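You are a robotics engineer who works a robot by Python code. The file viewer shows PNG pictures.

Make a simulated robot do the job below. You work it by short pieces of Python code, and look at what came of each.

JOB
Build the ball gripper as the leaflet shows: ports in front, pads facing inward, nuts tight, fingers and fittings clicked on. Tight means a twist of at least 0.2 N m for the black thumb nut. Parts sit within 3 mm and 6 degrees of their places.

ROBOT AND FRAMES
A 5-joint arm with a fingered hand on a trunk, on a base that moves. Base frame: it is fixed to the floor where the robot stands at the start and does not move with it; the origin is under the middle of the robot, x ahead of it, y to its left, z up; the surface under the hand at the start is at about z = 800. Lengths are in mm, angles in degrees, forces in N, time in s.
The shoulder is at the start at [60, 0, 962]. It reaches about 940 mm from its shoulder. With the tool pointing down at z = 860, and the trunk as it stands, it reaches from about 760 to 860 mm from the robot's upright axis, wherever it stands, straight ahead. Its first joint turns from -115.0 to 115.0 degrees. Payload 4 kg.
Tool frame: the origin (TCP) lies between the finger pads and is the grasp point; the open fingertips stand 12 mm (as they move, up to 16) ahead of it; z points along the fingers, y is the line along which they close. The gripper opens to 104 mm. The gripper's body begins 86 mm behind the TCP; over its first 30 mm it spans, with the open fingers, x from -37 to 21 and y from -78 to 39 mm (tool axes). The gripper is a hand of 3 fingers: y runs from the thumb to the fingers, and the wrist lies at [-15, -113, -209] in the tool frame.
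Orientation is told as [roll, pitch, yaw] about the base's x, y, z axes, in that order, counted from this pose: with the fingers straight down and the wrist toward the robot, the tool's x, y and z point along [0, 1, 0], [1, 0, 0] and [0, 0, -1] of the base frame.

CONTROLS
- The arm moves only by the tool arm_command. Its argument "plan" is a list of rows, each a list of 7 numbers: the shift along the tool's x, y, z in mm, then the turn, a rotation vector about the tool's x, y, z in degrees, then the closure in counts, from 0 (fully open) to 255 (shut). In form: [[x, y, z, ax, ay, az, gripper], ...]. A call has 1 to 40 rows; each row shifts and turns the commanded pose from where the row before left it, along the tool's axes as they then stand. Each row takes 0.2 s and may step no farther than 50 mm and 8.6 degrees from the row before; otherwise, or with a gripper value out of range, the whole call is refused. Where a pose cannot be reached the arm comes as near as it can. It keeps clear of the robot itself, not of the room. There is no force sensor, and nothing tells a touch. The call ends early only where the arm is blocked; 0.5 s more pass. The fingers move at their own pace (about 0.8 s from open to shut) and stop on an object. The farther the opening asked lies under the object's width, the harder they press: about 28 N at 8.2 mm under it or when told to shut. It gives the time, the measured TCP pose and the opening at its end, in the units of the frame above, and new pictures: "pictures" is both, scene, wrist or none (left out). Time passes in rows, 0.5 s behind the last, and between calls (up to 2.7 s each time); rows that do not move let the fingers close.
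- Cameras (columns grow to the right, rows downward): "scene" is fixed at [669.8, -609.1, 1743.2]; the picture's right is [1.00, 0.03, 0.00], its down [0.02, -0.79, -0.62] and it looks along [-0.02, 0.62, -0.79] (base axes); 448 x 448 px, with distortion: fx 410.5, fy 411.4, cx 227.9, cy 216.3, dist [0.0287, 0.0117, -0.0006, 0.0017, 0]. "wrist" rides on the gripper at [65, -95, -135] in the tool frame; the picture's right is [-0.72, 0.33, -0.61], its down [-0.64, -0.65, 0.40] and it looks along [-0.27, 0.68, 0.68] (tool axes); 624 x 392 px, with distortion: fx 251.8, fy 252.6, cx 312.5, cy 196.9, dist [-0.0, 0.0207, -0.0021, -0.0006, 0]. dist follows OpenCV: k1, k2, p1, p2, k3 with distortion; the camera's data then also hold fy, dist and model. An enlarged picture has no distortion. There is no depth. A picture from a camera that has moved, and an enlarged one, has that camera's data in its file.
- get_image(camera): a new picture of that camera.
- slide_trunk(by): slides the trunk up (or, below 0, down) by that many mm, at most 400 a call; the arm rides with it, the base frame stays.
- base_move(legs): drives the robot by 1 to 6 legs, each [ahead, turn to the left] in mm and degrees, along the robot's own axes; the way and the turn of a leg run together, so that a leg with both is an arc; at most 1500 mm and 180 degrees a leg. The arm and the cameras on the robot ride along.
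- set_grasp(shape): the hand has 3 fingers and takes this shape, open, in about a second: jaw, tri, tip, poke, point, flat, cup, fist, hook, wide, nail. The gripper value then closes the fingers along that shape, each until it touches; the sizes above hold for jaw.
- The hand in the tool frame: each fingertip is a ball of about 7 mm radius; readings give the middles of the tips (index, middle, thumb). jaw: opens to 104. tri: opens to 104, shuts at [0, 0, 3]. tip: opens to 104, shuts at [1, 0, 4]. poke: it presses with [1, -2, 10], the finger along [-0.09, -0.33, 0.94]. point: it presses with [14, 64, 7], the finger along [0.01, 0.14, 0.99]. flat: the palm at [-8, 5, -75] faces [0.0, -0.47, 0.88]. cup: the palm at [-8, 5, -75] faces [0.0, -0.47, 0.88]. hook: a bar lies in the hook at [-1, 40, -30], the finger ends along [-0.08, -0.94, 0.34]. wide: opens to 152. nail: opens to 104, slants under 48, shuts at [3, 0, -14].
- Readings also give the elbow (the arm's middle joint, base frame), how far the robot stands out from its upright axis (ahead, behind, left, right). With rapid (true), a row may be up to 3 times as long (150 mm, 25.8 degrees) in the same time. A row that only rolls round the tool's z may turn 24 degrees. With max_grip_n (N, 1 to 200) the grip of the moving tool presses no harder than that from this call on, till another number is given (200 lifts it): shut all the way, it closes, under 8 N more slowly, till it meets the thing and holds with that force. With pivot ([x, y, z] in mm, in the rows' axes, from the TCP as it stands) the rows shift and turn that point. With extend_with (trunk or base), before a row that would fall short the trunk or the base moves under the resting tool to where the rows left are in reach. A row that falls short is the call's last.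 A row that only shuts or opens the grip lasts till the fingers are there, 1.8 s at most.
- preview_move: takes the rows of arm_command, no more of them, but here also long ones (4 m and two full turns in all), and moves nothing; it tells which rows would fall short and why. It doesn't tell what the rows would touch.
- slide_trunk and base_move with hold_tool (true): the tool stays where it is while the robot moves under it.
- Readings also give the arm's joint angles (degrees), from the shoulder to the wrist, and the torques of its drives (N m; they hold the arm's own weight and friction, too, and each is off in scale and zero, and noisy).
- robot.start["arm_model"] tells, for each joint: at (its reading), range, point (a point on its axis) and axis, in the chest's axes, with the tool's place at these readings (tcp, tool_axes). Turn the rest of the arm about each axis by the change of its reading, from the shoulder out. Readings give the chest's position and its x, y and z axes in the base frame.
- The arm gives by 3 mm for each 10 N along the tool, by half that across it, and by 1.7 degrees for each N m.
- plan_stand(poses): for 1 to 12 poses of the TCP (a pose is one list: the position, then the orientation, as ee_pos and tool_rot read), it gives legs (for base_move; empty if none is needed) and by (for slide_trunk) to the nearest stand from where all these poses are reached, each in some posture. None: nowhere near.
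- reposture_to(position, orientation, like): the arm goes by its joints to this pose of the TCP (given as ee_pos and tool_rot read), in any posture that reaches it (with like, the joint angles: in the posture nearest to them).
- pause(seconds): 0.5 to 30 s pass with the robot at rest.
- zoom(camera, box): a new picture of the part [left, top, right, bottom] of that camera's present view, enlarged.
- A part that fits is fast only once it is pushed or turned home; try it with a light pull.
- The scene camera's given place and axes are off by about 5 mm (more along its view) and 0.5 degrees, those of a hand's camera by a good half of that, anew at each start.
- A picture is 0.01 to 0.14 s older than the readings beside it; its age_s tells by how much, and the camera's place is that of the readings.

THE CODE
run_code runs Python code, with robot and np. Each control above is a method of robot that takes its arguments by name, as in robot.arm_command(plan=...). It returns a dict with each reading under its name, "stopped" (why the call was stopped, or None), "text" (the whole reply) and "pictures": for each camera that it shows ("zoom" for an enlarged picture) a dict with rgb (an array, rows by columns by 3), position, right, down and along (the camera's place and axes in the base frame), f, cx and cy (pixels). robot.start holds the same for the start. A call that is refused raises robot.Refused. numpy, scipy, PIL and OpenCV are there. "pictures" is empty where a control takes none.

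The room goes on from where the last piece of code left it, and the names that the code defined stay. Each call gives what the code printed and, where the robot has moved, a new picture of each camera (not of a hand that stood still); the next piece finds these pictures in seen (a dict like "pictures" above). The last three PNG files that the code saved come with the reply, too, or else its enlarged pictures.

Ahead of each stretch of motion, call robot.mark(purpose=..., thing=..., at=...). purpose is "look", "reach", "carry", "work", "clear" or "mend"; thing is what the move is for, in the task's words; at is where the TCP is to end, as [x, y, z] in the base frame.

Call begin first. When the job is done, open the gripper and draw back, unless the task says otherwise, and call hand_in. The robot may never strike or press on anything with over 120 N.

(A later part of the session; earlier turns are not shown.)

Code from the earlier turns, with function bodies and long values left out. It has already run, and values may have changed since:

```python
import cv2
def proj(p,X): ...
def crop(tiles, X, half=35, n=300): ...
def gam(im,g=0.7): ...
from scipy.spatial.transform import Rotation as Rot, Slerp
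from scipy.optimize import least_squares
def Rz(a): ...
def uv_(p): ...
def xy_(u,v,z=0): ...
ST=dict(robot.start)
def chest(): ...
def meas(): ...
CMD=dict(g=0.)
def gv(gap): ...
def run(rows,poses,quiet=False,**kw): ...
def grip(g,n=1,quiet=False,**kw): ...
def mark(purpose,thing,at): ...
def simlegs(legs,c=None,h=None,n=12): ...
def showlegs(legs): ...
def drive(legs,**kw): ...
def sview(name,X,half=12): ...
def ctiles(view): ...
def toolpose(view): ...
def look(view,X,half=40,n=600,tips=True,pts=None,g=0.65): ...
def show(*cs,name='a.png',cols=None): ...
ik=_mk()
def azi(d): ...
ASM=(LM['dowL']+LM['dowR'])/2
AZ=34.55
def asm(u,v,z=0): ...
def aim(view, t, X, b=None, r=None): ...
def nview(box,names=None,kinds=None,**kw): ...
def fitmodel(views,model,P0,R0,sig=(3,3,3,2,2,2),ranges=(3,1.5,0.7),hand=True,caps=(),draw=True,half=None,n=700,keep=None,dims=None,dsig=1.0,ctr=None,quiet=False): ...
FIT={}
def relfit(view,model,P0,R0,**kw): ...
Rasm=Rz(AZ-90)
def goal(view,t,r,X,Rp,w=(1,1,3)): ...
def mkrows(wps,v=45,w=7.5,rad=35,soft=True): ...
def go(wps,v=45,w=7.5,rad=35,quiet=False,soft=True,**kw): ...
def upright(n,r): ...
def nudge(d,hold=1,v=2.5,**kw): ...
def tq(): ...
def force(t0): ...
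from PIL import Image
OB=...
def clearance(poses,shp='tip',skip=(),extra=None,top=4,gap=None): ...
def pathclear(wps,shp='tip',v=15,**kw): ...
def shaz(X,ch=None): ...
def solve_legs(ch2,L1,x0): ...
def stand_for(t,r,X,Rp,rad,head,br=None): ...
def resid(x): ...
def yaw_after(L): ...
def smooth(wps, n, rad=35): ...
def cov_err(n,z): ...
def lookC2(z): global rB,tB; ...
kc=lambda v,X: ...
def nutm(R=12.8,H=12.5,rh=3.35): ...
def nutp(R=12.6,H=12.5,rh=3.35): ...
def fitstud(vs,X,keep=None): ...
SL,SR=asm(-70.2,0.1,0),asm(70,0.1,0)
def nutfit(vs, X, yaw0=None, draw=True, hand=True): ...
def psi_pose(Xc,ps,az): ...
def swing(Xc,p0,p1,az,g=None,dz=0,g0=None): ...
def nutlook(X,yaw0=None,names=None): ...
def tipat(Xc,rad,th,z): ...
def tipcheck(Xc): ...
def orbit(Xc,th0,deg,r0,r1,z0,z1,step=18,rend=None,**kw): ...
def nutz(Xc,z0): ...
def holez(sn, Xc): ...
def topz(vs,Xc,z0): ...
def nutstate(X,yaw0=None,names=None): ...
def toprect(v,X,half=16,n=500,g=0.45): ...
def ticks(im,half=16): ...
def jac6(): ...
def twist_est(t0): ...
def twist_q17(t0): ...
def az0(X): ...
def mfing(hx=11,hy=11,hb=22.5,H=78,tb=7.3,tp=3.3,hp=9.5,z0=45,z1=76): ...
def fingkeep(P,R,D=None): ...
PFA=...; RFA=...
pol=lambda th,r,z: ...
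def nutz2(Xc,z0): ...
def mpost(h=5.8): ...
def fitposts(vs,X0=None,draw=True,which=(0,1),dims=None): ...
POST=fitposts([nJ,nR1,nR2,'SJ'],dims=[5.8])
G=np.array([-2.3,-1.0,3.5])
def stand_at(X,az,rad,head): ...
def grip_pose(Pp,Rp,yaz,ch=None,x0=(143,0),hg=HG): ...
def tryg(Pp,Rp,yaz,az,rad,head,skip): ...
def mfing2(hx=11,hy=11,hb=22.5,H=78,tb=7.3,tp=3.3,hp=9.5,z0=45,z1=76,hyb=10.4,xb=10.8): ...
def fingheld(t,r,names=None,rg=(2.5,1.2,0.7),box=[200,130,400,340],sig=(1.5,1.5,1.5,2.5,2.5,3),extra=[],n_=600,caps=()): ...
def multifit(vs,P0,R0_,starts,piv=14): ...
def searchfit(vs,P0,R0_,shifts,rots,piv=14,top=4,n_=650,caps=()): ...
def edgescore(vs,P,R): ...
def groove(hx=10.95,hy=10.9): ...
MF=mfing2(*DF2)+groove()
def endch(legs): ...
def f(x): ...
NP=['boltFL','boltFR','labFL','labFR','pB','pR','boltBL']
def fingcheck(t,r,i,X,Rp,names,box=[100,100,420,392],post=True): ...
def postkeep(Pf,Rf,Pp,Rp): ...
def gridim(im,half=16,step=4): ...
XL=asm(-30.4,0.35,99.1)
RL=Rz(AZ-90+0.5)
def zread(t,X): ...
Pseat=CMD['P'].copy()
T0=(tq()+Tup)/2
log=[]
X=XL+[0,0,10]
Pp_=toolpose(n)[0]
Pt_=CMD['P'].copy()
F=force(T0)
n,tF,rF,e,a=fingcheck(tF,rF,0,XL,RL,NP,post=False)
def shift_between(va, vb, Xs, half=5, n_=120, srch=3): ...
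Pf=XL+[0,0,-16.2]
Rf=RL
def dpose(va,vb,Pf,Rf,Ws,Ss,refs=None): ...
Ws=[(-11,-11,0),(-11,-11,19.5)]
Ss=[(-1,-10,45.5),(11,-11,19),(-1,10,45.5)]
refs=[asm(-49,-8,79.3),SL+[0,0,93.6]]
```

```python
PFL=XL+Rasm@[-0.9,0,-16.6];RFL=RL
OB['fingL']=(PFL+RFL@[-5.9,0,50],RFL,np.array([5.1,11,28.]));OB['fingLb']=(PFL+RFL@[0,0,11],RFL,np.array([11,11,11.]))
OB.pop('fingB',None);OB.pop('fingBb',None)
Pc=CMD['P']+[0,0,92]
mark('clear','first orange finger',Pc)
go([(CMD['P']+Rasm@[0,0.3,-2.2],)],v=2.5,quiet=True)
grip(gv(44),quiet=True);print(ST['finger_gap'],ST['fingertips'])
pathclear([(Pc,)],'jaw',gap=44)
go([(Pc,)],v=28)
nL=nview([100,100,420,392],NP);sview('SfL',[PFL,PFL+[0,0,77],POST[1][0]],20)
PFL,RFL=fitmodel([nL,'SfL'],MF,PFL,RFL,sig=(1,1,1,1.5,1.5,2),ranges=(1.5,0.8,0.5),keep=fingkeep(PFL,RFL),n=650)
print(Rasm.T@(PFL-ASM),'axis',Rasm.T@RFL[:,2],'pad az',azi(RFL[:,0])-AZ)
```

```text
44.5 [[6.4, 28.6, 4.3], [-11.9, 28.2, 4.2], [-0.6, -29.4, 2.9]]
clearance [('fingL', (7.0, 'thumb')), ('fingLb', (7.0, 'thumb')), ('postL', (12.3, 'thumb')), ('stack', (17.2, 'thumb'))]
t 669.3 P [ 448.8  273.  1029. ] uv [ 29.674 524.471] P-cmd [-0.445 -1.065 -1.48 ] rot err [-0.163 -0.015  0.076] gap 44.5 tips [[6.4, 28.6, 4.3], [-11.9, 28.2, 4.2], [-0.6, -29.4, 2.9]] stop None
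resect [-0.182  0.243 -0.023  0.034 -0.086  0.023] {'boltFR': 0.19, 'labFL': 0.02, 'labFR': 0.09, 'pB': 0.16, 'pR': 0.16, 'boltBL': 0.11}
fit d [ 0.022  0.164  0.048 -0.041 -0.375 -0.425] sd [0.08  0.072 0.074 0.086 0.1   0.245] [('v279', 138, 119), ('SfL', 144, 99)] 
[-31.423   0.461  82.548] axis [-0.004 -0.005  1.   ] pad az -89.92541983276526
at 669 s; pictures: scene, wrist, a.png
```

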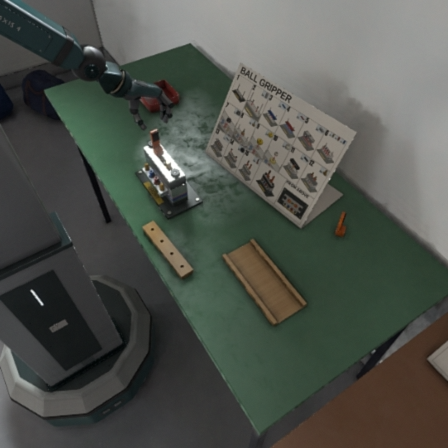

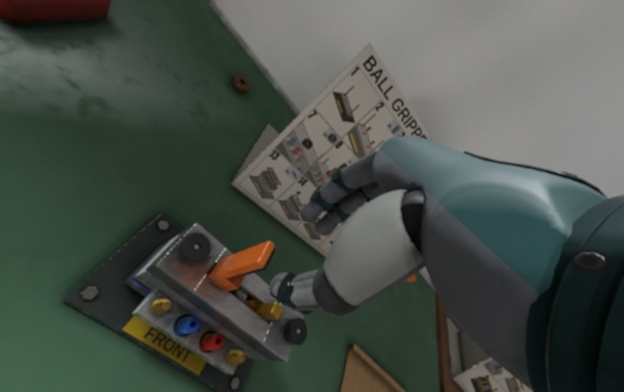

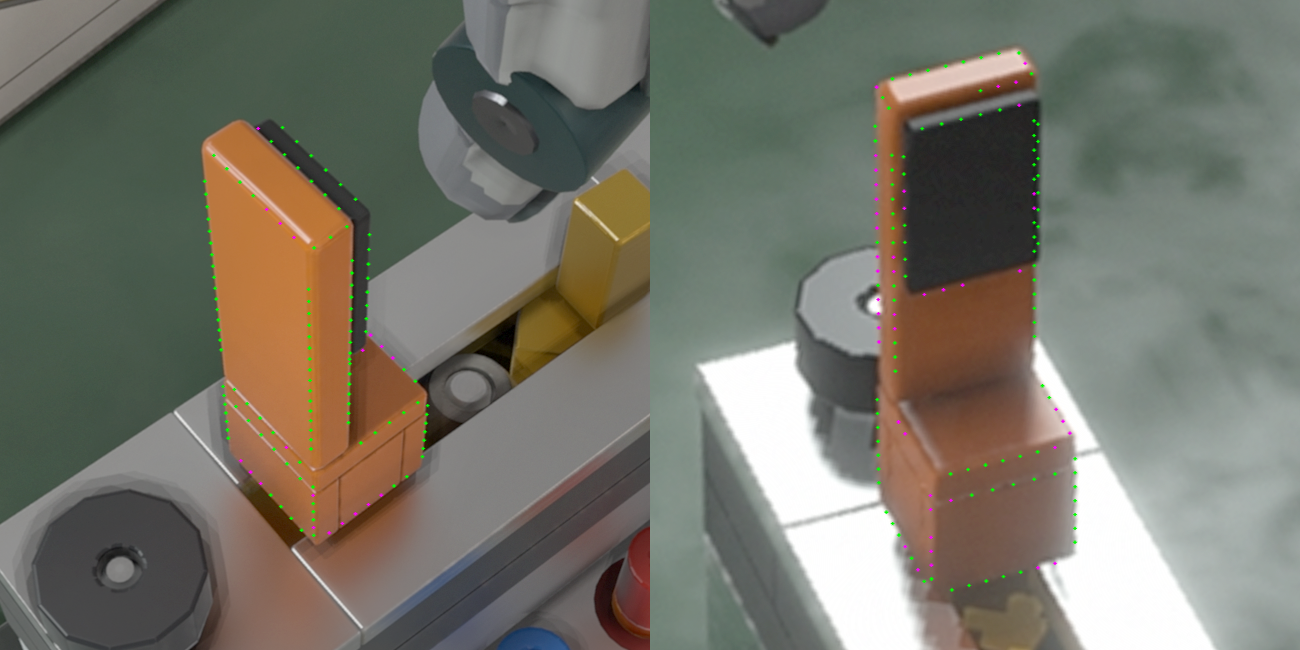

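```python
POST.update(fitposts([nL,'SfL','v262'],POST,which=(1,),draw=False))
OB['fingL']=(PFL+RFL@[-5.9,0,50],RFL,np.array([5.1,11,28.]))
c0,R_,h_=OB['leaflet'];edge=np.array([c0+R_@[h_[0],s*h_[1],0] for s in np.linspace(-1,1,11)]);print([uv_(p).round() for p in edge[[0,-1]]],edge[[0,-1],2])
sview('Sl',[edge[0],edge[3],edge[6],edge[9],PFA,PFA+[0,0,70]],40)
vl=nview([330,20,470,200]);vl2=nview([380,200,480,330])
a_=look('Sl',edge[4],150,800,tips=False,pts=edge)
show(a_,name='a.png')
RAD=812;AZA=8.0
def f(x):
    c,h=endch([[x[0],x[1]]]);d=PFA-c-Rz(h)@[60,0,0];return [azi(d)-AZ-AZA,(np.hypot(d[0],d[1])-RAD)/10]
s=least_squares(f,[-600,-12]);print(s.x,s.fun);c,h=showlegs([s.x.tolist()]);chA=(c,h)
P,b,r=grip_pose(PFA,RFA,azi(RFA[:,0])-AZ+90,chA);q,Rn,ok=ik(P,b,r,chA);print(b,r,q,ok)
for h in(0,30,60,100):print('  h',h,end=' ');clearance([(P+[0,0,h],Rn,gv(40))],'jaw',skip=('fingA','fingAb'),top=2);print(ik(P+[0,0,h],b,r,chA)[::2])
```

```text
fit d [ 0.34   0.03  -0.648  0.017  0.138  1.866] sd [0.083 0.065 0.139 0.292 0.33  0.511] [('v279', 48, 39), ('SfL', 48, 33), ('v262', 51, 43)] 
post 1 [30.701 -0.281 98.48 ] yaw -0.48
[array([409., 765.]), array([384., 912.])] [ 801.5 1065. ]
[-613.139   -8.89 ] [ 0. -0.]
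max v chest 223.0 column 216.0
hand [(257, 524), (485, 510), (711, 485)]
end [647.183  33.525] heading 82.2 shoulder [587.74  41.68]
138.22854457586902 -32.50455814171642 [ 73.505  85.761  26.898  25.57  -32.505] True
  h 0 clearance [('table', (3.7, 'tip0')), ('leaflet', (8.1, 'palm'))]
(array([ 73.505,  85.761,  26.898,  25.57 , -32.505]), True)
  h 30 clearance [('leaflet', (7.2, 'palm')), ('table', (33.7, 'tip0'))]
(array([ 73.505,  80.844,  31.696,  25.689, -32.505]), True)
  h 60 clearance [('leaflet', (8.8, 'prox0')), ('table', (63.7, 'tip0'))]
(array([ 73.505,  76.942,  34.456,  26.831, -32.505]), True)
  h 100 clearance [('leaflet', (7.3, 'prox0')), ('table', (103.7, 'tip0'))]
(array([ 73.505,  72.748,  36.111,  29.369, -32.505]), True)
at 669 s; pictures: a.png
```

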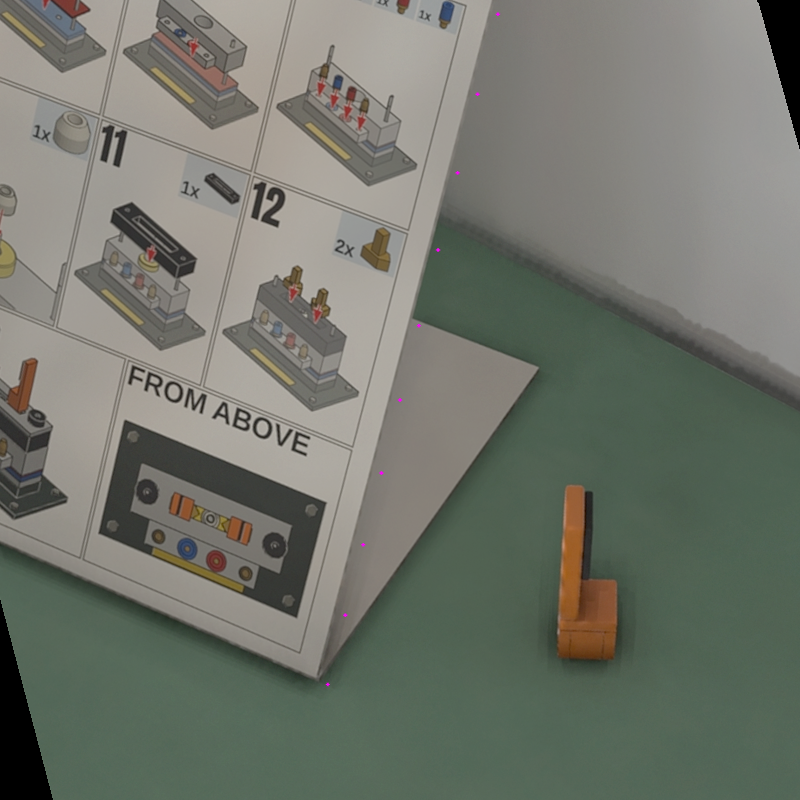

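```python
z=robot.zoom(camera='scene',box=[218,368,298,448])['pictures']['zoom'];im=gam(z['rgb'],0.6).copy()
for zz in(780,700,600,500):
    for du,dv in((-15,-15),(15,-15),(15,15),(-15,15)):
        uv=proj(z,xy_(730+du,390+dv,zz)[None])[0];cv2.circle(im,(int(uv[0]),int(uv[1])),2,(255,0,255),-1)
Image.fromarray(im).resize((800,800)).save('a.png');print(im.shape)
```

```text
(448, 448, 3)
at 669 s; pictures: a.png
```

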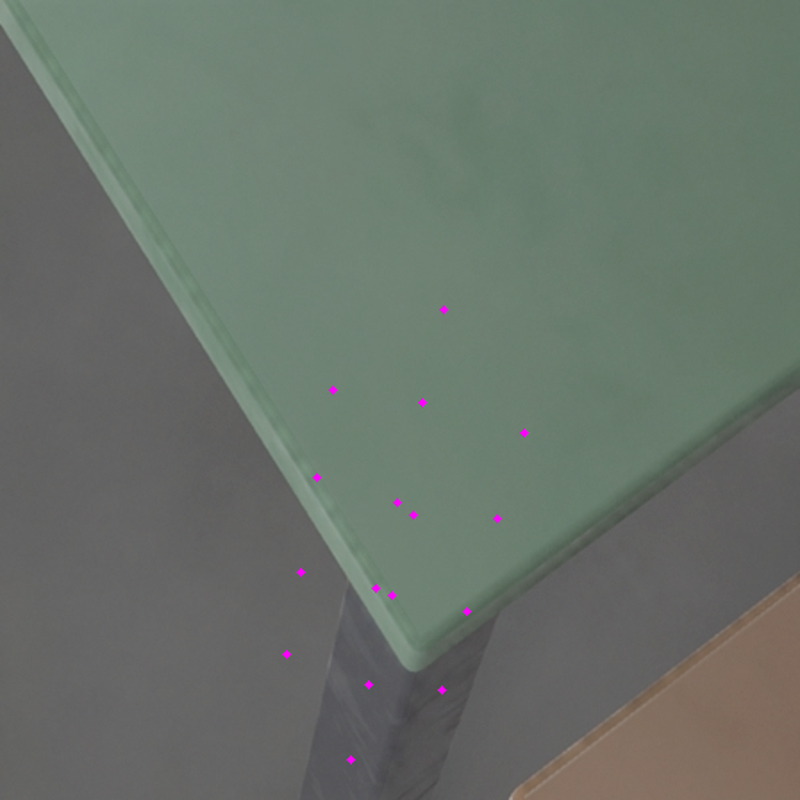

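```python
RAD=804;AZA=8.3
chA=stand_at(PFA,AZA,RAD,70)
legs=solve_legs(chA,-330,[0,-280,-20]);print(legs);c,h=showlegs(legs)
tr=simlegs(legs);leg=xy_(721,383,0)
print('min leg distance',min(np.linalg.norm((c_+Rz(h_)@[40,0,0]-leg)[:2]) for c_,h_ in tr))
P,b,r=grip_pose(PFA,RFA,azi(RFA[:,0])-AZ+90,(c,h))
mark('reach','second orange finger',P)
drive([[l*0.985,t*1.01] for l,t in legs])
print(shaz(PFA))
```

```text
[[-330.0, 0.163707696746968], [-286.9820892555548, -21.241304507146868]]
max v chest 238.0 column 226.0
hand [(139, 528), (248, 530), (358, 532), (509, 526), (659, 501), (805, 458)]
end [647.175  29.678] heading 70.0 shoulder [590.793  50.199]
min leg distance 357.44782336788467
base [641.124  34.12 ] 1132.7 heading 70.5
t 673.3 P [ 831.1 -392.6 1029.4] uv [794.696 461.867] P-cmd [0. 0. 0.] rot err [-0.018  0.127  0.003] gap 44.5 tips [[6.4, 28.6, 4.3], [-11.9, 28.2, 4.2], [-0.6, -29.4, 2.9]] stop None
(np.float64(7.9), 799)
at 673 s; pictures: scene, wrist
```

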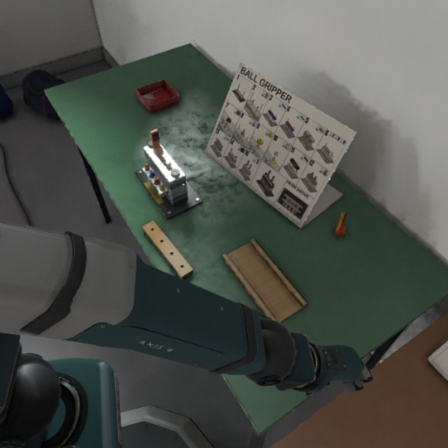

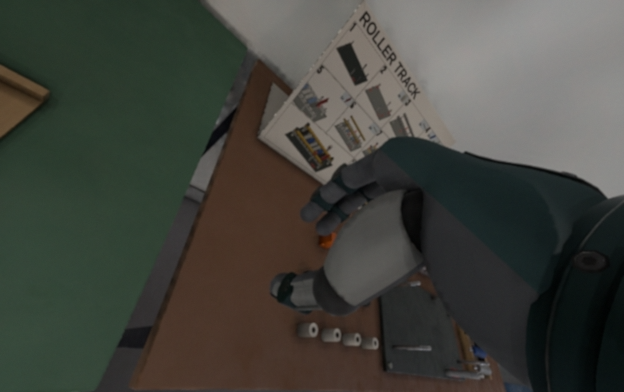

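```python
PA_,bA,rA=grip_pose(PFA,RFA,azi(RFA[:,0])-AZ+90);print(bA,rA,ik(PA_,bA,rA)[0])
hov=PA_+RFA@[14,0,0]*[1,1,0]+[0,0,84]
wp=[(xy_(560,730,975),139,-27),(hov,bA,rA,gv(44))]
pathclear(wp,'jaw',rad=60)
go(wp,v=42,rad=60)
n=nview([130,60,400,340]);sn='S'+n[1:];sview(sn,[PFA,PFA+[0,0,78],meas()[0]+[0,0,70],edge[4]],30)
Pq,Rq=fitmodel([n],MF,PFA,RFA,sig=(2.5,2.5,1,.2,.2,3),ranges=(2.5,1.2,0.6),keep=fingkeep(PFA,RFA),n=700);print(Rasm.T@(Pq-PFA),azi(Rq[:,0])-AZ)
show(look(sn,PFA+[0,0,80],120,800),name='b.png')
```

```text
138.192656160233 -32.61767990543097 [ 61.898  79.888  38.704  19.601 -32.618]
clearance [('fingA', (17.9, 'tip0')), ('leaflet', (19.6, 'prox0')), ('fingAb', (68.4, 'tip0')), ('table', (87.7, 'tip0'))]
t 677.3 P [975.5  86.9 901.9] uv [481.657 852.736] P-cmd [-0.614  1.096 -0.002] rot err [-0.126  0.221 -0.054] gap 44.5 tips [[6.4, 28.6, 4.3], [-11.9, 28.2, 4.2], [-0.6, -29.4, 2.9]] stop None
fit d [ 0.396  0.072 -0.491  0.071  0.059  0.062] sd [0.271 0.13  0.44  0.103 0.138 0.321] [('v282', 138, 118)] 
[ 0.165  0.366 -0.491] -55.834719904477105
at 677 s; pictures: scene, wrist, a.png, b.png
```

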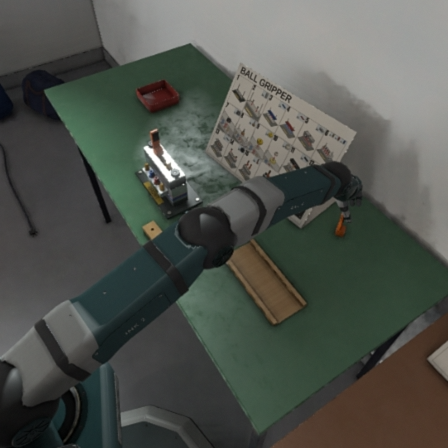

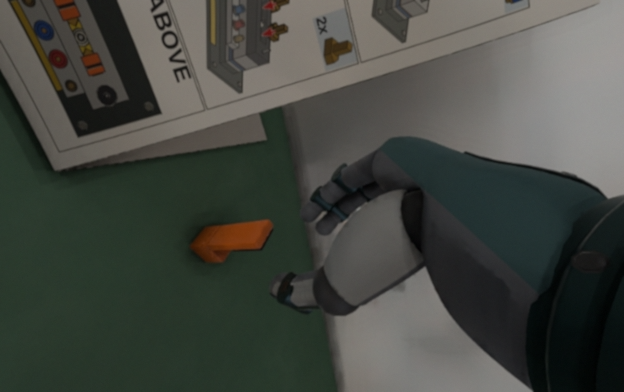

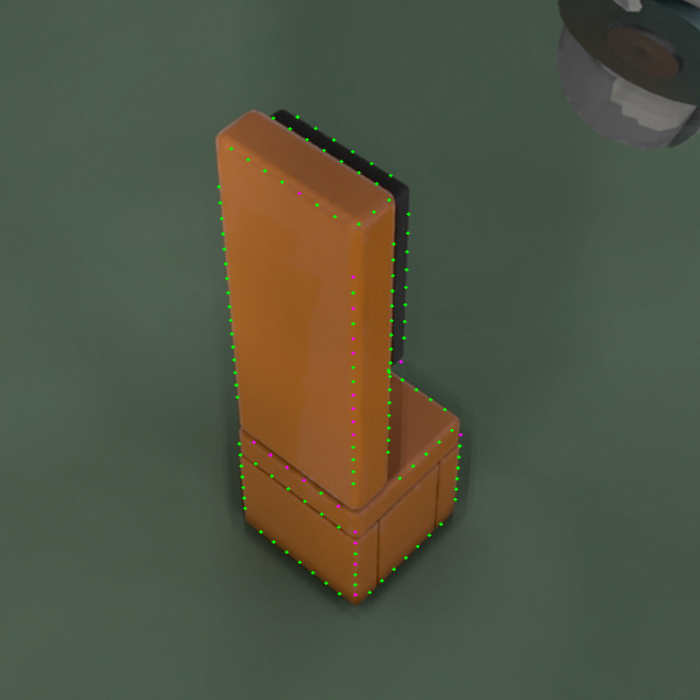

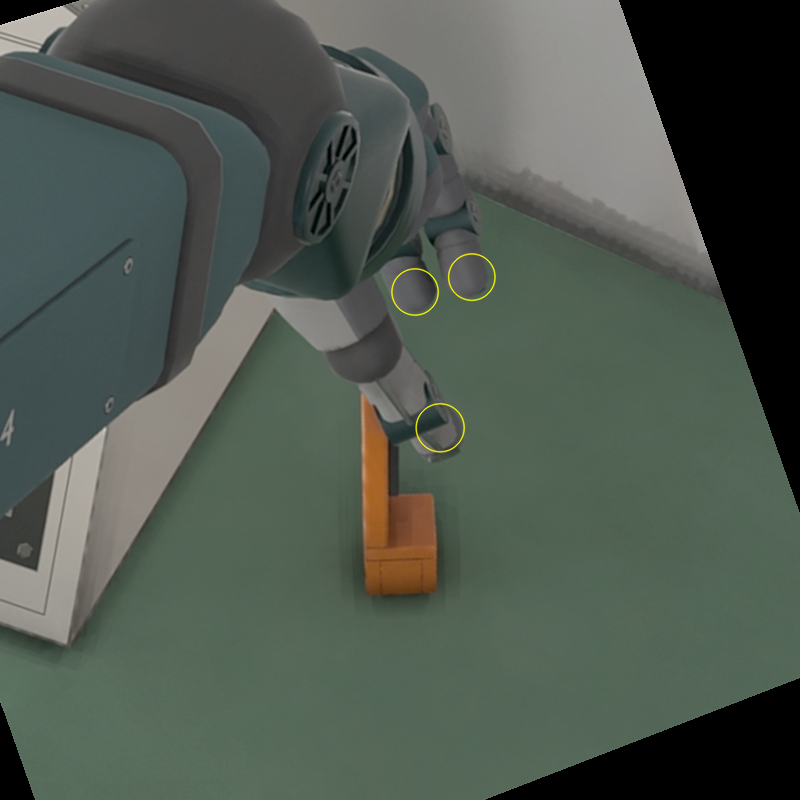

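```python
PFA,RFA=Pq,Rz(azi(Rq[:,0]))
PA_,bA,rA=grip_pose(PFA,RFA,azi(RFA[:,0])-AZ+90)
Pg=aim(n,G,PFA+[0,0,14.0],bA,rA);xa=RFA[:,0]
wp=[(Pg+xa*10+[0,0,45],bA,rA,gv(42)),(Pg+xa*2.5+[0,0,15],bA,rA,gv(38)),(Pg+xa*0.5+[0,0,4],bA,rA,gv(38))]
pathclear(wp,'jaw',rad=8)
go(wp,v=20,rad=8)
n=nview([200,130,400,340]);sn='S'+n[1:];sview(sn,[PFA+[0,0,10],PFA+[0,0,70]],25)
Pq,Rq=fitmodel([n,sn],MF,PFA,RFA,sig=(2,2,1,.2,.2,1),ranges=(1.5,0.8),keep=fingkeep(PFA,RFA),draw=False);Pt,Rt=toolpose(n);tb,rb=Rt.T@(Pq-Pt),Rt.T@Rq;print('joint: grip point',rb.T@(G-tb))
tb,rb=relfit(n,MF,PFA,RFA,sig=(2,2,1,.2,.2,1),ranges=(1.5,0.8),keep=fingkeep(PFA,RFA),draw=False);print('grip point in part',rb.T@(G-tb),'tool y in part',rb.T@[0,1,0]);print('tips in part',(np.array(ST['fingertips'])-tb)@rb,tq())
show(look(n,PFA+[0,0,30],55,700),look(sn,PFA+[0,0,25],50,700),name='b.png')
```

```text
clearance [('table', (6.7, 'tip0')), ('fingAb', (7.6, 'thumb')), ('fingA', (7.7, 'thumb')), ('leaflet', (10.0, 'palm'))]
t 679.3 P [965.6  89.9 822.5] uv [473.572 846.283] P-cmd [0.484 0.488 1.554] rot err [ 0.136  0.073 -0.054] gap 39.5 tips [[6.3, 26.3, 4.1], [-11.0, 26.4, 4.4], [-0.5, -27.0, 3.2]] stop None
fit d [-0.051  0.384  0.627 -0.022  0.06   0.511] sd [0.133 0.119 0.171 0.162 0.186 0.385] [('v283', 63, 47), ('S283', 23, 20)] 
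joint: grip point [ 1.534 -0.233 19.023]
fit d [-0.528  0.206  1.102  0.008  0.053  0.368] sd [0.589 0.245 0.56  0.164 0.189 0.456] [('v283', 63, 46)] 
grip point in part [ 1.916  0.117 18.549] tool y in part [0.01  1.    0.002]
tips in part [[ -5.622  27.499  14.943]
 [ 10.618  27.429  20.911]
 [ -0.122 -25.863  18.122]] [  0.3  -23.41  -7.23  -0.64  -0.01]
at 679 s; pictures: scene, wrist, a.png, b.png
```

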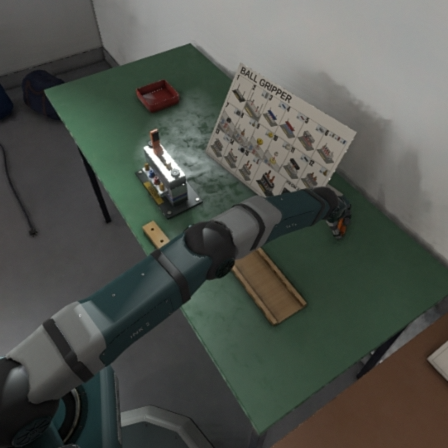

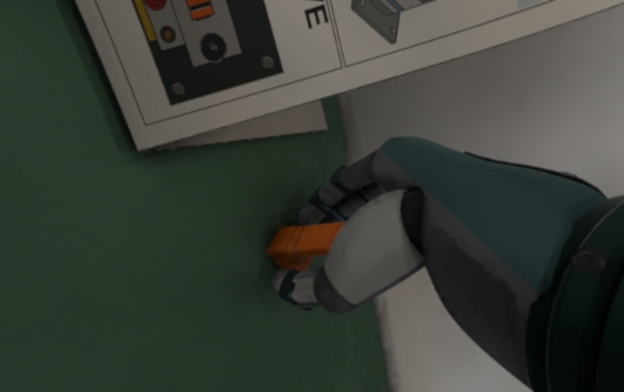

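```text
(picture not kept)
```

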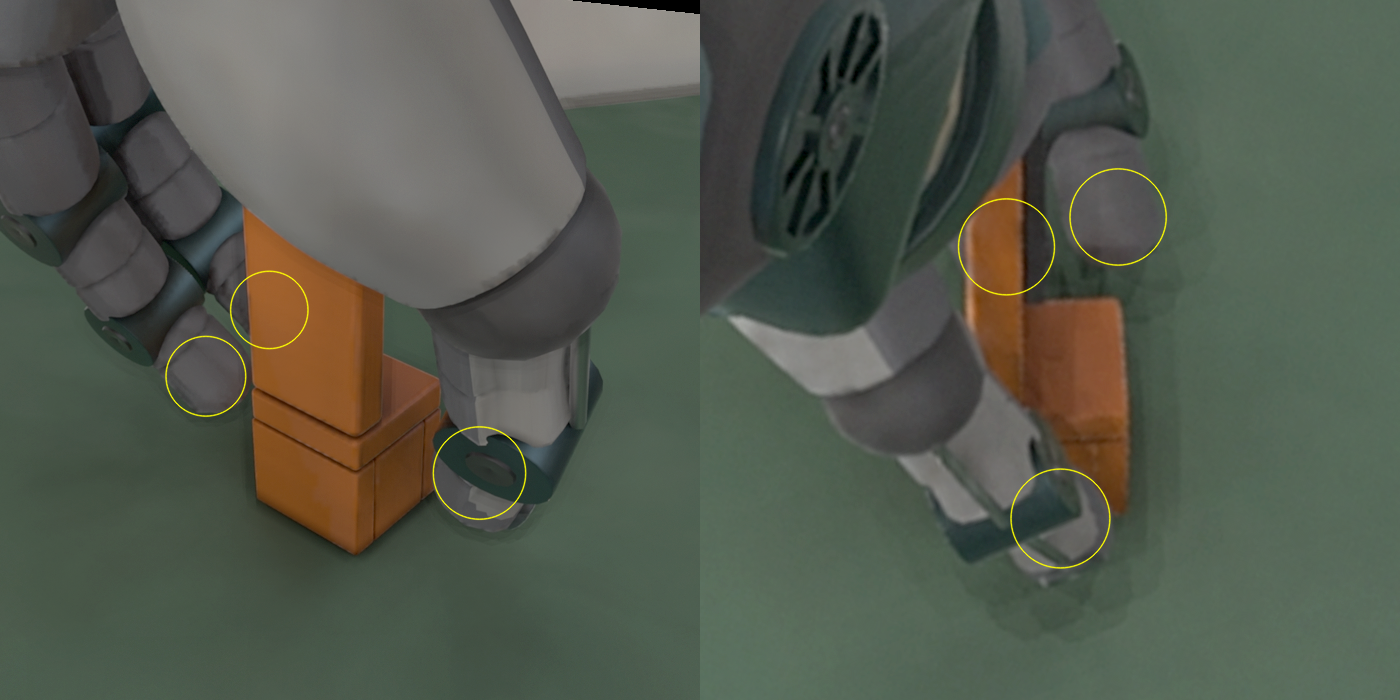

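```python
go([(CMD['P']+RFA@[-2.5,-0.3,-4.6],None,None,gv(30))],v=3,quiet=True)
n=nview([200,130,400,340]);sn='S'+n[1:];sview(sn,[PFA+[0,0,10],PFA+[0,0,70]],25)
Pq,Rq=fitmodel([n,sn],MF,PFA,RFA,sig=(2,2,1,.2,.2,1),ranges=(1.5,0.8),keep=fingkeep(PFA,RFA),draw=False);Pt,Rt=toolpose(n);tb,rb=Rt.T@(Pq-Pt),Rt.T@Rq;tp=(np.array(ST['fingertips'])-tb)@rb;print(tp)
if abs(tp[:2,0].mean()+0.5)<1.2:
    grip(255,max_grip_n=22)
    n=nview([200,130,400,340]);sn='S'+n[1:];sview(sn,[PFA+[0,0,10],PFA+[0,0,70]],25)
    Pq,Rq=fitmodel([n,sn],MF,PFA,RFA,sig=(2,2,1,1.5,1.5,3),ranges=(2,1,0.5),keep=fingkeep(PFA,RFA),n=650)
    Pt,Rt=toolpose(n);tF=Rt.T@(Pq-Pt);rF=Rt.T@Rq;print('tips in part',(np.array(ST['fingertips'])-tF)@rF,'tool y',rF.T@[0,1,0],tq())
```

```text
fit d [ 0.7    1.598 -0.012 -0.024  0.065  2.353] sd [0.15  0.137 0.176 0.185 0.189 0.465] [('v284', 41, 33), ('S284', 24, 18)] 
[[ -7.692  17.895  10.914]
 [  8.056  21.801  16.701]
 [ -4.241 -16.096  14.189]]
t 681.6 P [964.   91.2 815.7] uv [471.593 845.703] P-cmd [ 1.323  1.16  -0.646] rot err [ 0.079  0.203 -0.107] gap 16.4 tips [[5.2, 14.7, 3.9], [-11.3, 15.2, 4.2], [-0.2, -16.1, 2.8]] stop None
fit d [-1.001  0.181  0.772 -0.985  0.144 -1.312] sd [0.21  0.175 0.162 0.445 0.575 0.436] [('v285', 41, 36), ('S285', 21, 18)] 
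tips in part [[ -6.889  15.846   9.476]
 [  8.634  16.568  15.054]
 [ -1.586 -14.899  11.851]] tool y [-0.021  1.     0.018] [  0.66 -24.01  -7.39  -0.71   0.03]
at 682 s; pictures: scene, wrist, a.png
```

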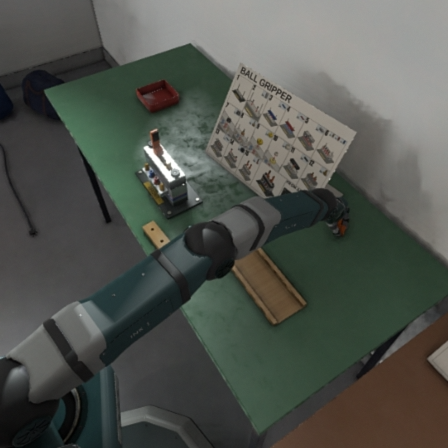

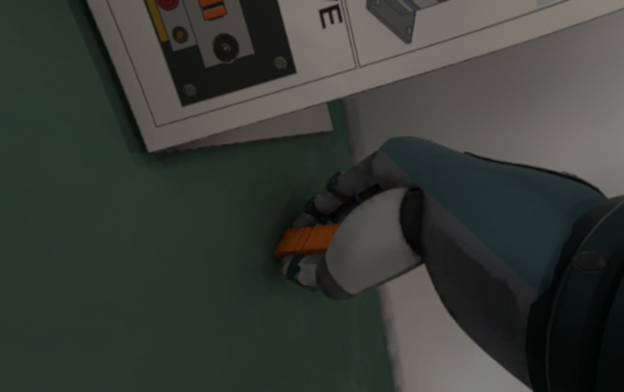

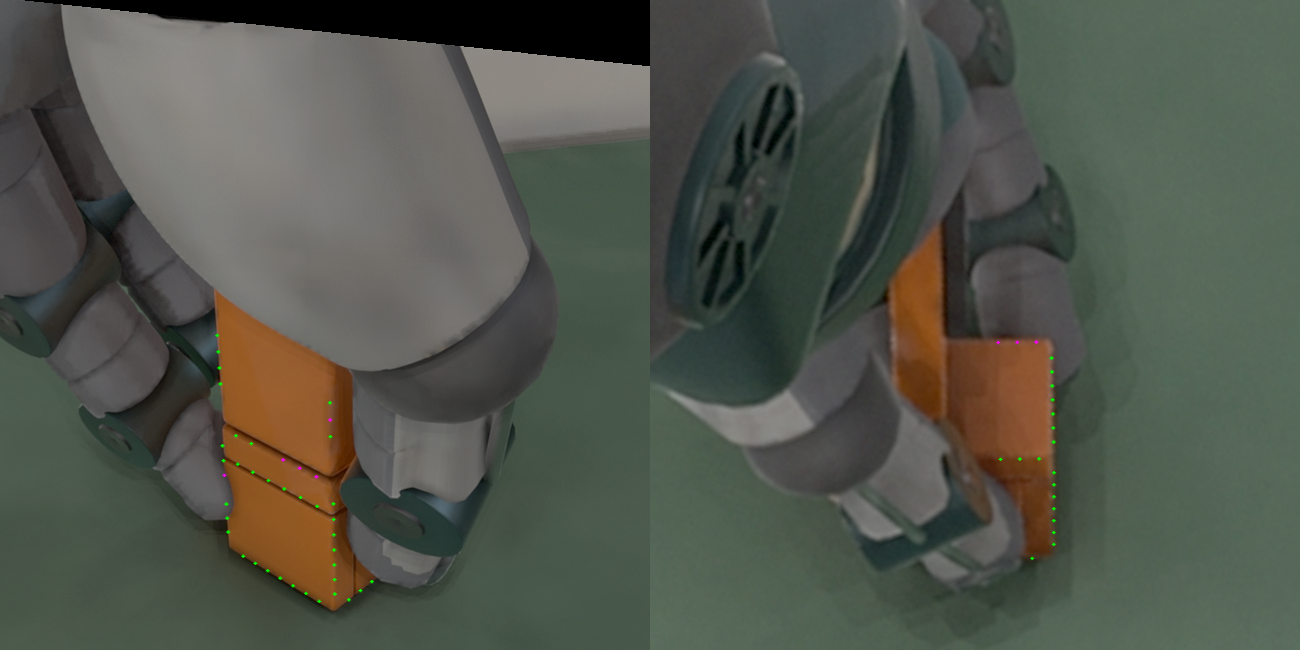

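```python
sh=chest()[0]+Rz(chest()[1])@[60,0,0];sh[2]=0
wp=[(CMD['P']+xa*10+[0,0,45],),(pol(7,720,935),),(pol(7,610,990),)]
ex=np.array([tF+rF@[x,y,z] for x in(-11,11) for y in(-11,11) for z in(0,40,77)])
pathclear(wp,'jaw',rad=30,gap=16,extra=ex,skip=('fingA','fingAb','table'))
XR=POST[1][0].copy();XR[2]=ASM[2]+99.1
mark('carry','second orange finger',XR+[0,0,25])
run(*smooth(wp,15,rad=30))
n=nview([200,130,400,340]);sn='S'+n[1:];Pt,Rt=toolpose(n);sview(sn,[Pt,Pt+[0,0,70]],25)
Pq,Rq=searchfit([n],Pt+Rt@tF,Rt@rF,[(0,0,0),(0,0,-1.5)],[(0,0,0),(0,-4,0),(0,-8,0),(0,-12,0),(0,-16,0),(0,4,0)])
t2=Rt.T@(Pq-Pt);r2=Rt.T@Rq;print((np.array(ST['fingertips'])-t2)@r2,'axis',Rasm.T@Rq[:,2],'tool y in part',r2.T@[0,1,0],'tool z in part',r2.T@[0,0,1])
```

```text
clearance [('leaflet', (9.0, 'palm')), ('wall', (150.0, 'prox1')), ('stack', (312.5, 'cam')), ('studR', (331.0, 'cam'))]
t 684.8 P [831.4 -44.3 990.4] uv [507.995 659.644] P-cmd [0.118 1.348 0.4  ] rot err [-0.068 -0.169  0.185] gap 15.8 tips [[5.2, 14.7, 3.9], [-11.3, 15.2, 4.2], [-0.2, -16.1, 2.8]] stop None
155.677 (0, 0, 0) (0, 0, 0) [-0.34 -0.21  0.22] [-0.312  0.167  0.145]
154.335 (0, 0, -1.5) (0, 0, 0) [-0.022  0.104 -0.185] [-0.462  0.292  0.235]
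154.11 (0, 0, 0) (0, -4, 0) [-0.228 -0.134  0.186] [-0.159 -0.067  0.116]
153.663 (0, 0, -1.5) (0, -4, 0) [ 0.038  0.14  -0.189] [-0.411  0.15   0.187]
fit d [-0.146 -0.058  0.074 -0.179  0.314 -0.182] sd [0.622 0.291 0.589 0.535 0.833 0.566] [('v286', 42, 36)] 
[[ -6.509  16.067   9.309]
 [  8.975  16.738  14.999]
 [ -1.205 -14.698  11.396]] axis [-0.018  0.021  1.   ] tool y in part [-0.022  0.999  0.029] tool z in part [ 0.36   0.035 -0.932]
at 685 s; pictures: scene, wrist, a.png
```

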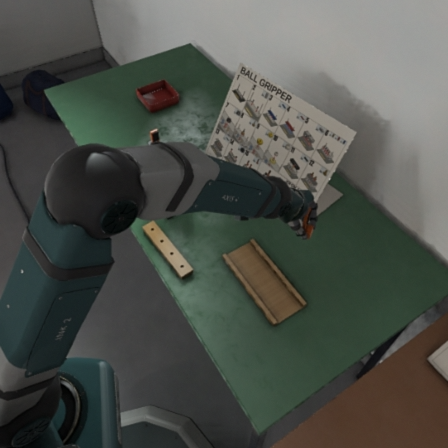

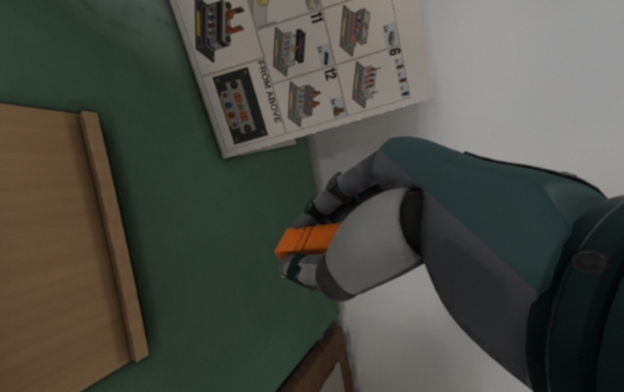

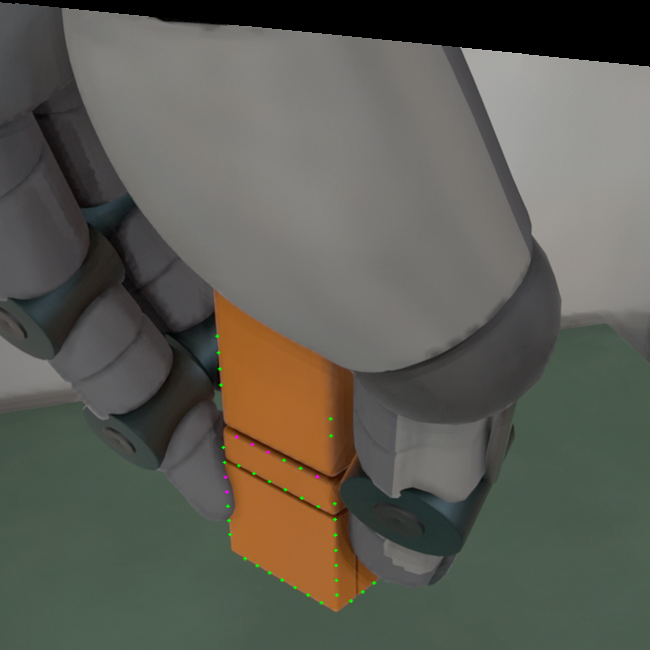

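```python
tF,rF=t2,r2
br=upright(n,rF);brf=(360-br[0],br[1]+180);print(br,brf)
RR=Rz(AZ+90-1.2)
for rad in(360,400,430,450,470):
    ch,a=stand_for(tF,rF,XR,RR,rad,80,brf);
    Pz=XR-RR@rF.T@tF
    print(rad,'az',round(a,1),'base',uv_(ch[0]).round(),[(ik(Pz+[0,0,dz],*brf,ch)[0].round().tolist(),ik(Pz+[0,0,dz],*brf,ch)[2]) for dz in(-20,0,95)])
def flipwps(P0,P1,b0,r0,b1,r1,k=10):
    out=[]
    for t in np.arange(1,k+1)/k:
        r=r0+(r1-r0)*t;bo=lambda r_:180-np.degrees(np.arctan(0.753*np.cos(np.radians(r_))))
        b=bo(r)+(b0-bo(r0))*(1-t)**2+(b1-bo(r1))*t**2;out.append((P0+(P1-P0)*t,b,r))
    return out
Pfl=pol(-2,415,1040)
wpf=flipwps(CMD['P'],Pfl,CMD['b'],CMD['r'],*brf)
for p in wpf:q,Rn,ok=ik(*p);print(q.round(),ok,round(np.degrees(np.arccos((Rn@rF)[2,2]))),uv_(p[0]).round())
pathclear(wpf,'jaw',gap=16,extra=ex,skip=('fingA','fingAb'))
```

```text
[136.764 -31.564] (np.float64(223.23558653566144), np.float64(148.43590244827277))
360 az -23.8 base [ 10. 180.] [([105.0, 38.0, 102.0, 83.0, 148.0], True), ([105.0, 36.0, 102.0, 85.0, 148.0], True), ([105.0, 27.0, 100.0, 97.0, 148.0], True)]
400 az -23.9 base [ -7. 144.] [([105.0, 43.0, 93.0, 87.0, 148.0], True), ([105.0, 41.0, 93.0, 90.0, 148.0], True), ([105.0, 33.0, 90.0, 101.0, 148.0], True)]
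430 az -23.9 base [-19. 117.] [([105.0, 47.0, 85.0, 91.0, 148.0], True), ([105.0, 45.0, 85.0, 93.0, 148.0], True), ([105.0, 37.0, 82.0, 104.0, 148.0], True)]
450 az -24.0 base [-28.  98.] [([105.0, 50.0, 79.0, 94.0, 148.0], True), ([105.0, 48.0, 79.0, 96.0, 148.0], True), ([105.0, 41.0, 76.0, 107.0, 148.0], True)]
470 az -24.0 base [-36.  80.] [([105.0, 54.0, 73.0, 97.0, 148.0], True), ([105.0, 52.0, 73.0, 99.0, 148.0], True), ([105.0, 44.0, 69.0, 109.0, 148.0], True)]
[ 65.  26. 110.   0. -15.] True 12 [518. 640.]
[ 66.  23. 114.   0.   3.] True 24 [527. 621.]
[ 68.  20. 116.   5.  22.] True 35 [536. 602.]
[ 70.  18. 116.  13.  40.] True 43 [545. 582.]
[ 71.  18. 114.  27.  58.] True 47 [553. 563.]
[ 72.  19. 108.  44.  76.] True 46 [562. 544.]
[ 73.  24. 101.  63.  94.] True 39 [571. 525.]
[ 73.  29.  93.  80. 112.] True 28 [580. 506.]
[ 73.  33.  88.  94. 130.] True 14 [589. 487.]
[ 73.  35.  86. 102. 148.] True 0 [598. 468.]
clearance [('table', (174.6, 'part')), ('leaflet', (183.2, 'prox0')), ('wall', (339.0, 'prox1')), ('stack', (351.9, 'prox0'))]
at 685 s; pictures: none, as the robot has not moved
```

```python
Pfl=pol(-29,435,1035)
wpf=flipwps(CMD['P'],Pfl,CMD['b'],CMD['r'],*brf)
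rows,poses=mkrows(wpf,v=30,w=6.5,rad=30);print(len(rows),max(np.linalg.norm(r[3:6]) for r in rows))
print(all(ik(o[:3],o[3],o[4])[2] for o,_ in poses))
run(rows,poses)
print(ST['joint angles'])
n=nview([200,130,400,340]);sn='S'+n[1:];Pt,Rt=toolpose(n)
Pq,Rq=searchfit([n],Pt+Rt@tF,Rt@rF,[(0,0,0),(0,0,-1.5)],[(0,0,0),(0,-4,0),(0,-8,0),(0,0,5),(0,0,-5),(0,4,0)])
t2=Rt.T@(Pq-Pt);r2=Rt.T@Rq;print((np.array(ST['fingertips'])-t2)@r2,'axis',Rasm.T@Rq[:,2],'tool y in part',r2.T@[0,1,0],'tool z in part',r2.T@[0,0,1])
```

```text
40 6.397272444476283
True
t 693.1 P [ 807.5 -406.6 1034.6] uv [792.842 434.489] P-cmd [-0.232  1.574 -0.4  ] rot err [ 0.206 -0.198  0.254] gap 14.8 tips [[5.2, 14.7, 3.9], [-11.3, 15.2, 4.2], [-0.2, -16.1, 2.8]] stop None
[100.0, 38.5, 0.0, 80.9, 0.0, 103.7, 148.3]
151.139 (0, 0, 0) (0, 4, 0) [-0.591 -1.12   0.047] [-1.196  1.822 -1.716]
150.154 (0, 0, 0) (0, 0, -5) [ 0.447 -0.245 -0.852] [ 0.141 -0.048 -1.973]
148.323 (0, 0, 0) (0, 0, 0) [ 0.569 -0.035 -1.003] [ 0.218 -0.029 -1.643]
148.304 (0, 0, -1.5) (0, 0, -5) [ 0.667 -0.055 -1.157] [-0.07   0.054 -1.947]
fit d [ 0.302  0.028  0.149  0.231 -0.376 -0.594] sd [0.665 0.221 0.59  0.364 0.826 0.534] [('v287', 43, 37)] 
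[[ -6.785  16.949   9.404]
 [  8.475  18.073  15.604]
 [ -0.295 -13.628  10.807]] axis [-0.037 -0.028  0.999] tool y in part [-0.063  0.996  0.056] tool z in part [ 0.387  0.076 -0.919]
at 693 s; pictures: scene, wrist, a.png
```

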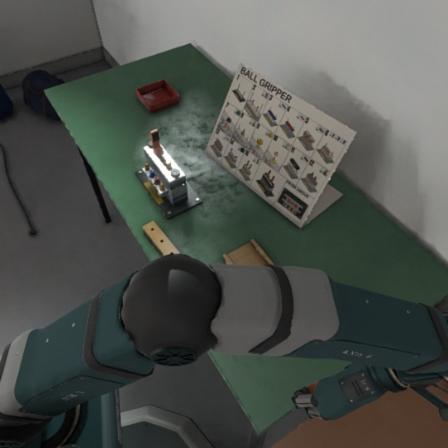

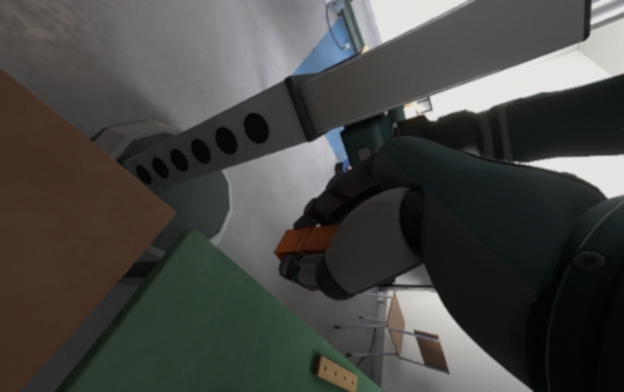

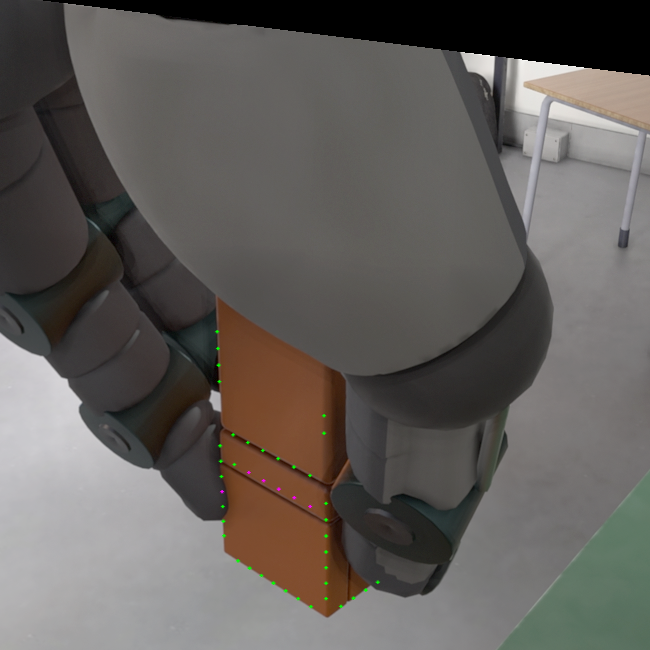

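```python
Pq,Rq=fitmodel([n],MF,Pt+Rt@(tF+t2)/2,Rt@Rot.from_matrix([rF,r2]).mean().as_matrix(),sig=(.6,.6,.6,1,1,3),ranges=(1.2,0.7,0.5),keep=fingkeep(Pq,Rq),draw=False)
tF,rF=Rt.T@(Pq-Pt),Rt.T@Rq;br=upright(n,rF);print(br)
chR,a=stand_for(tF,rF,XR,RR,435,77,tuple(br));print('az',a)
legs=solve_legs(chR,330,[20,330,-14]);print(legs);c,h=showlegs(legs)
Pz=XR-RR@rF.T@tF;print(ik(Pz,*br,(c,h)),)
mark('carry','second orange finger',Pz+[0,0,7])
drive([[l*0.99,t*1.01] for l,t in legs])
print(shaz(XR),ST['finger_gap'])
NQ=['boltFR','boltBR','boltBL','labFR','pB','pR']
n=nview([60,100,440,392]);Pt,Rt=toolpose(n)
Pq,Rq=searchfit([n],Pt+Rt@tF,Rt@rF,[(0,0,0)],[(0,0,0),(0,-4,0),(0,-8,0),(0,0,5),(0,0,-5)])
t2=Rt.T@(Pq-Pt);r2=Rt.T@Rq;print((np.array(ST['fingertips'])-t2)@r2,'axis',Rasm.T@Rq[:,2],'tool y in part',r2.T@[0,1,0],'tool z in part',r2.T@[0,0,1])
```

```text
fit d [ 0.221  0.166 -0.235 -0.048  0.03  -0.85 ] sd [0.442 0.174 0.383 0.363 0.802 0.523] [('v287', 42, 31)] 
[224.546 147.602]
az -22.471981417158123
[[330.0, 23.44300632981193], [329.43396538493903, -16.89786965863091]]
max v chest 283.0 column 237.0
hand [(633, 481), (466, 505), (298, 507), (230, 504), (162, 509), (96, 519)]
end [-11.858 103.847] heading 77.0 shoulder [-70.32  117.344]
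(array([100.293,  47.059,  81.9  ,  95.587, 147.602]), array([[ 0.54 , -0.802, -0.257],
       [-0.753, -0.596,  0.278],
       [-0.376,  0.044, -0.926]]), True)
base [ -1.651 102.517] 1132.0 heading 76.34
t 697.1 P [ 487.   204.  1034.6] uv [108.169 516.802] P-cmd [0. 0. 0.] rot err [ 0.064 -0.028 -0.097] gap 14.8 tips [[6.4, 13.8, 4.4], [-11.3, 15.2, 4.2], [-0.2, -16.1, 2.8]] stop None
(np.float64(-20.7), 433) 14.8
154.139 (0, 0, 0) (0, -4, 0) [ 1.188  0.595 -0.552] [ 0.4   -1.233  0.776]
152.635 (0, 0, 0) (0, 0, -5) [-0.142 -0.832  0.627] [-1.242  0.748  0.095]
150.439 (0, 0, 0) (0, 0, 0) [-0.004 -0.576  0.462] [-1.155  0.762  0.497]
139.572 (0, 0, 0) (0, 0, 5) [ 0.141 -0.025  0.249] [0.39  0.951 1.996]
fit d [-0.082 -0.112 -0.051 -0.238 -0.289  0.269] sd [0.671 0.18  0.589 0.355 0.807 0.543] [('v288', 42, 41)] 
[[ -8.532  15.252   9.272]
 [  7.837  17.034  15.919]
 [ -1.814 -14.536  12.043]] axis [-0.004 -0.009  1.   ] tool y in part [-0.038  0.999  0.037] tool z in part [ 0.361  0.048 -0.931]
at 697 s; pictures: scene, wrist, a.png
```

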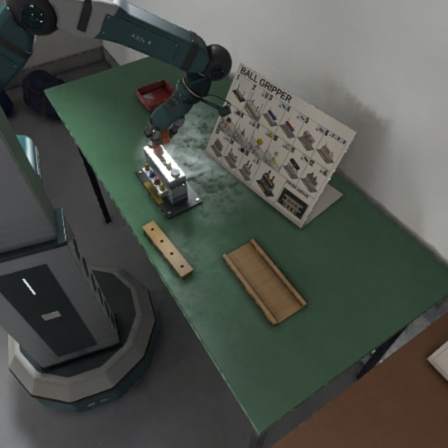

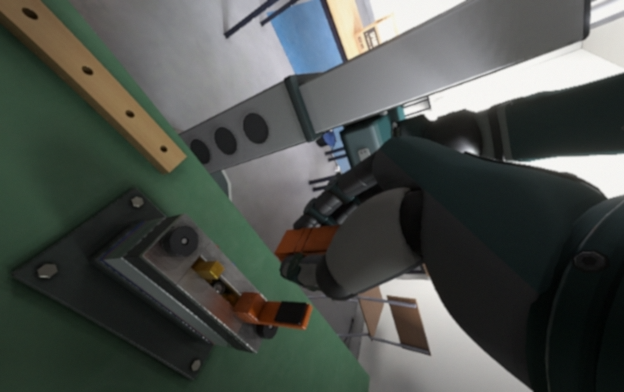

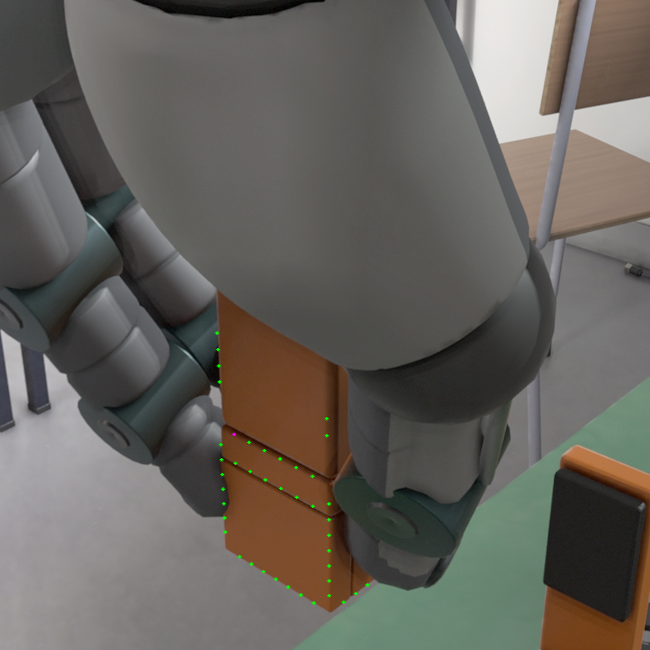

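```python
tF,rF=t2,r2
NQ=['boltFR','boltBR','boltBL']
n=nview([20,170,360,392],NQ);sn='S'+n[1:];Pt,Rt=toolpose(n);sview(sn,[Pt+Rt@tF,Pt+Rt@(tF+rF@[0,0,70]),XR],20)
P1,R1=Pt+Rt@tF,Rt@rF
Pq,Rq=fitmodel([n,sn],MF,P1,R1,sig=(1.5,1.5,1.5,1.5,1.5,1.5),ranges=(2,1,0.5),keep=fingkeep(P1,R1),n=650);imsF=FIT['ims']
tF=Rt.T@(Pq-Pt);rF=Rt.T@Rq;print(tF,(np.array(ST['fingertips'])-tF)@rF,Rot.from_matrix(Rq@R1.T).as_rotvec(degrees=True))
POST.update(fitposts([n,sn,nL],POST,which=(1,),draw=False))
show(gridim(toprect(n,XR,10),10,2),gridim(toprect(nL,XR,10),10,2),gridim(toprect(sn,XR,10),10,2),name='b.png')
Q,x=goal(n,tF,rF,XR+[0,0,8],Rz(AZ+90-2),w=(3,3,0.01)) if False else (None,None)
show(*imsF)
```

```text
resect [-0.746 -0.123 -0.101 -0.031  0.04   0.038] {'boltFR': 0.05, 'boltBR': 0.04, 'boltBL': 0.07}
fit d [ 0.233 -0.06   0.701 -0.084  1.185 -0.165] sd [0.231 0.167 0.164 0.423 0.426 0.515] [('v289', 41, 30), ('S289', 42, 31)] 
[ 2.066 -2.234 14.651] [[ -8.309  15.548   8.378]
 [  8.121  17.496  14.825]
 [ -1.475 -14.167  11.618]] [-0.084  1.185 -0.165]
fit d [ 0.026  0.052 -0.046  0.047  0.096  0.144] sd [0.066 0.06  0.107 0.287 0.331 0.432] [('v289', 51, 48), ('S289', 49, 35), ('v279', 48, 45)] 
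post 1 [30.672 -0.23  98.434] yaw -0.34
at 697 s; pictures: b.png, a.png
```

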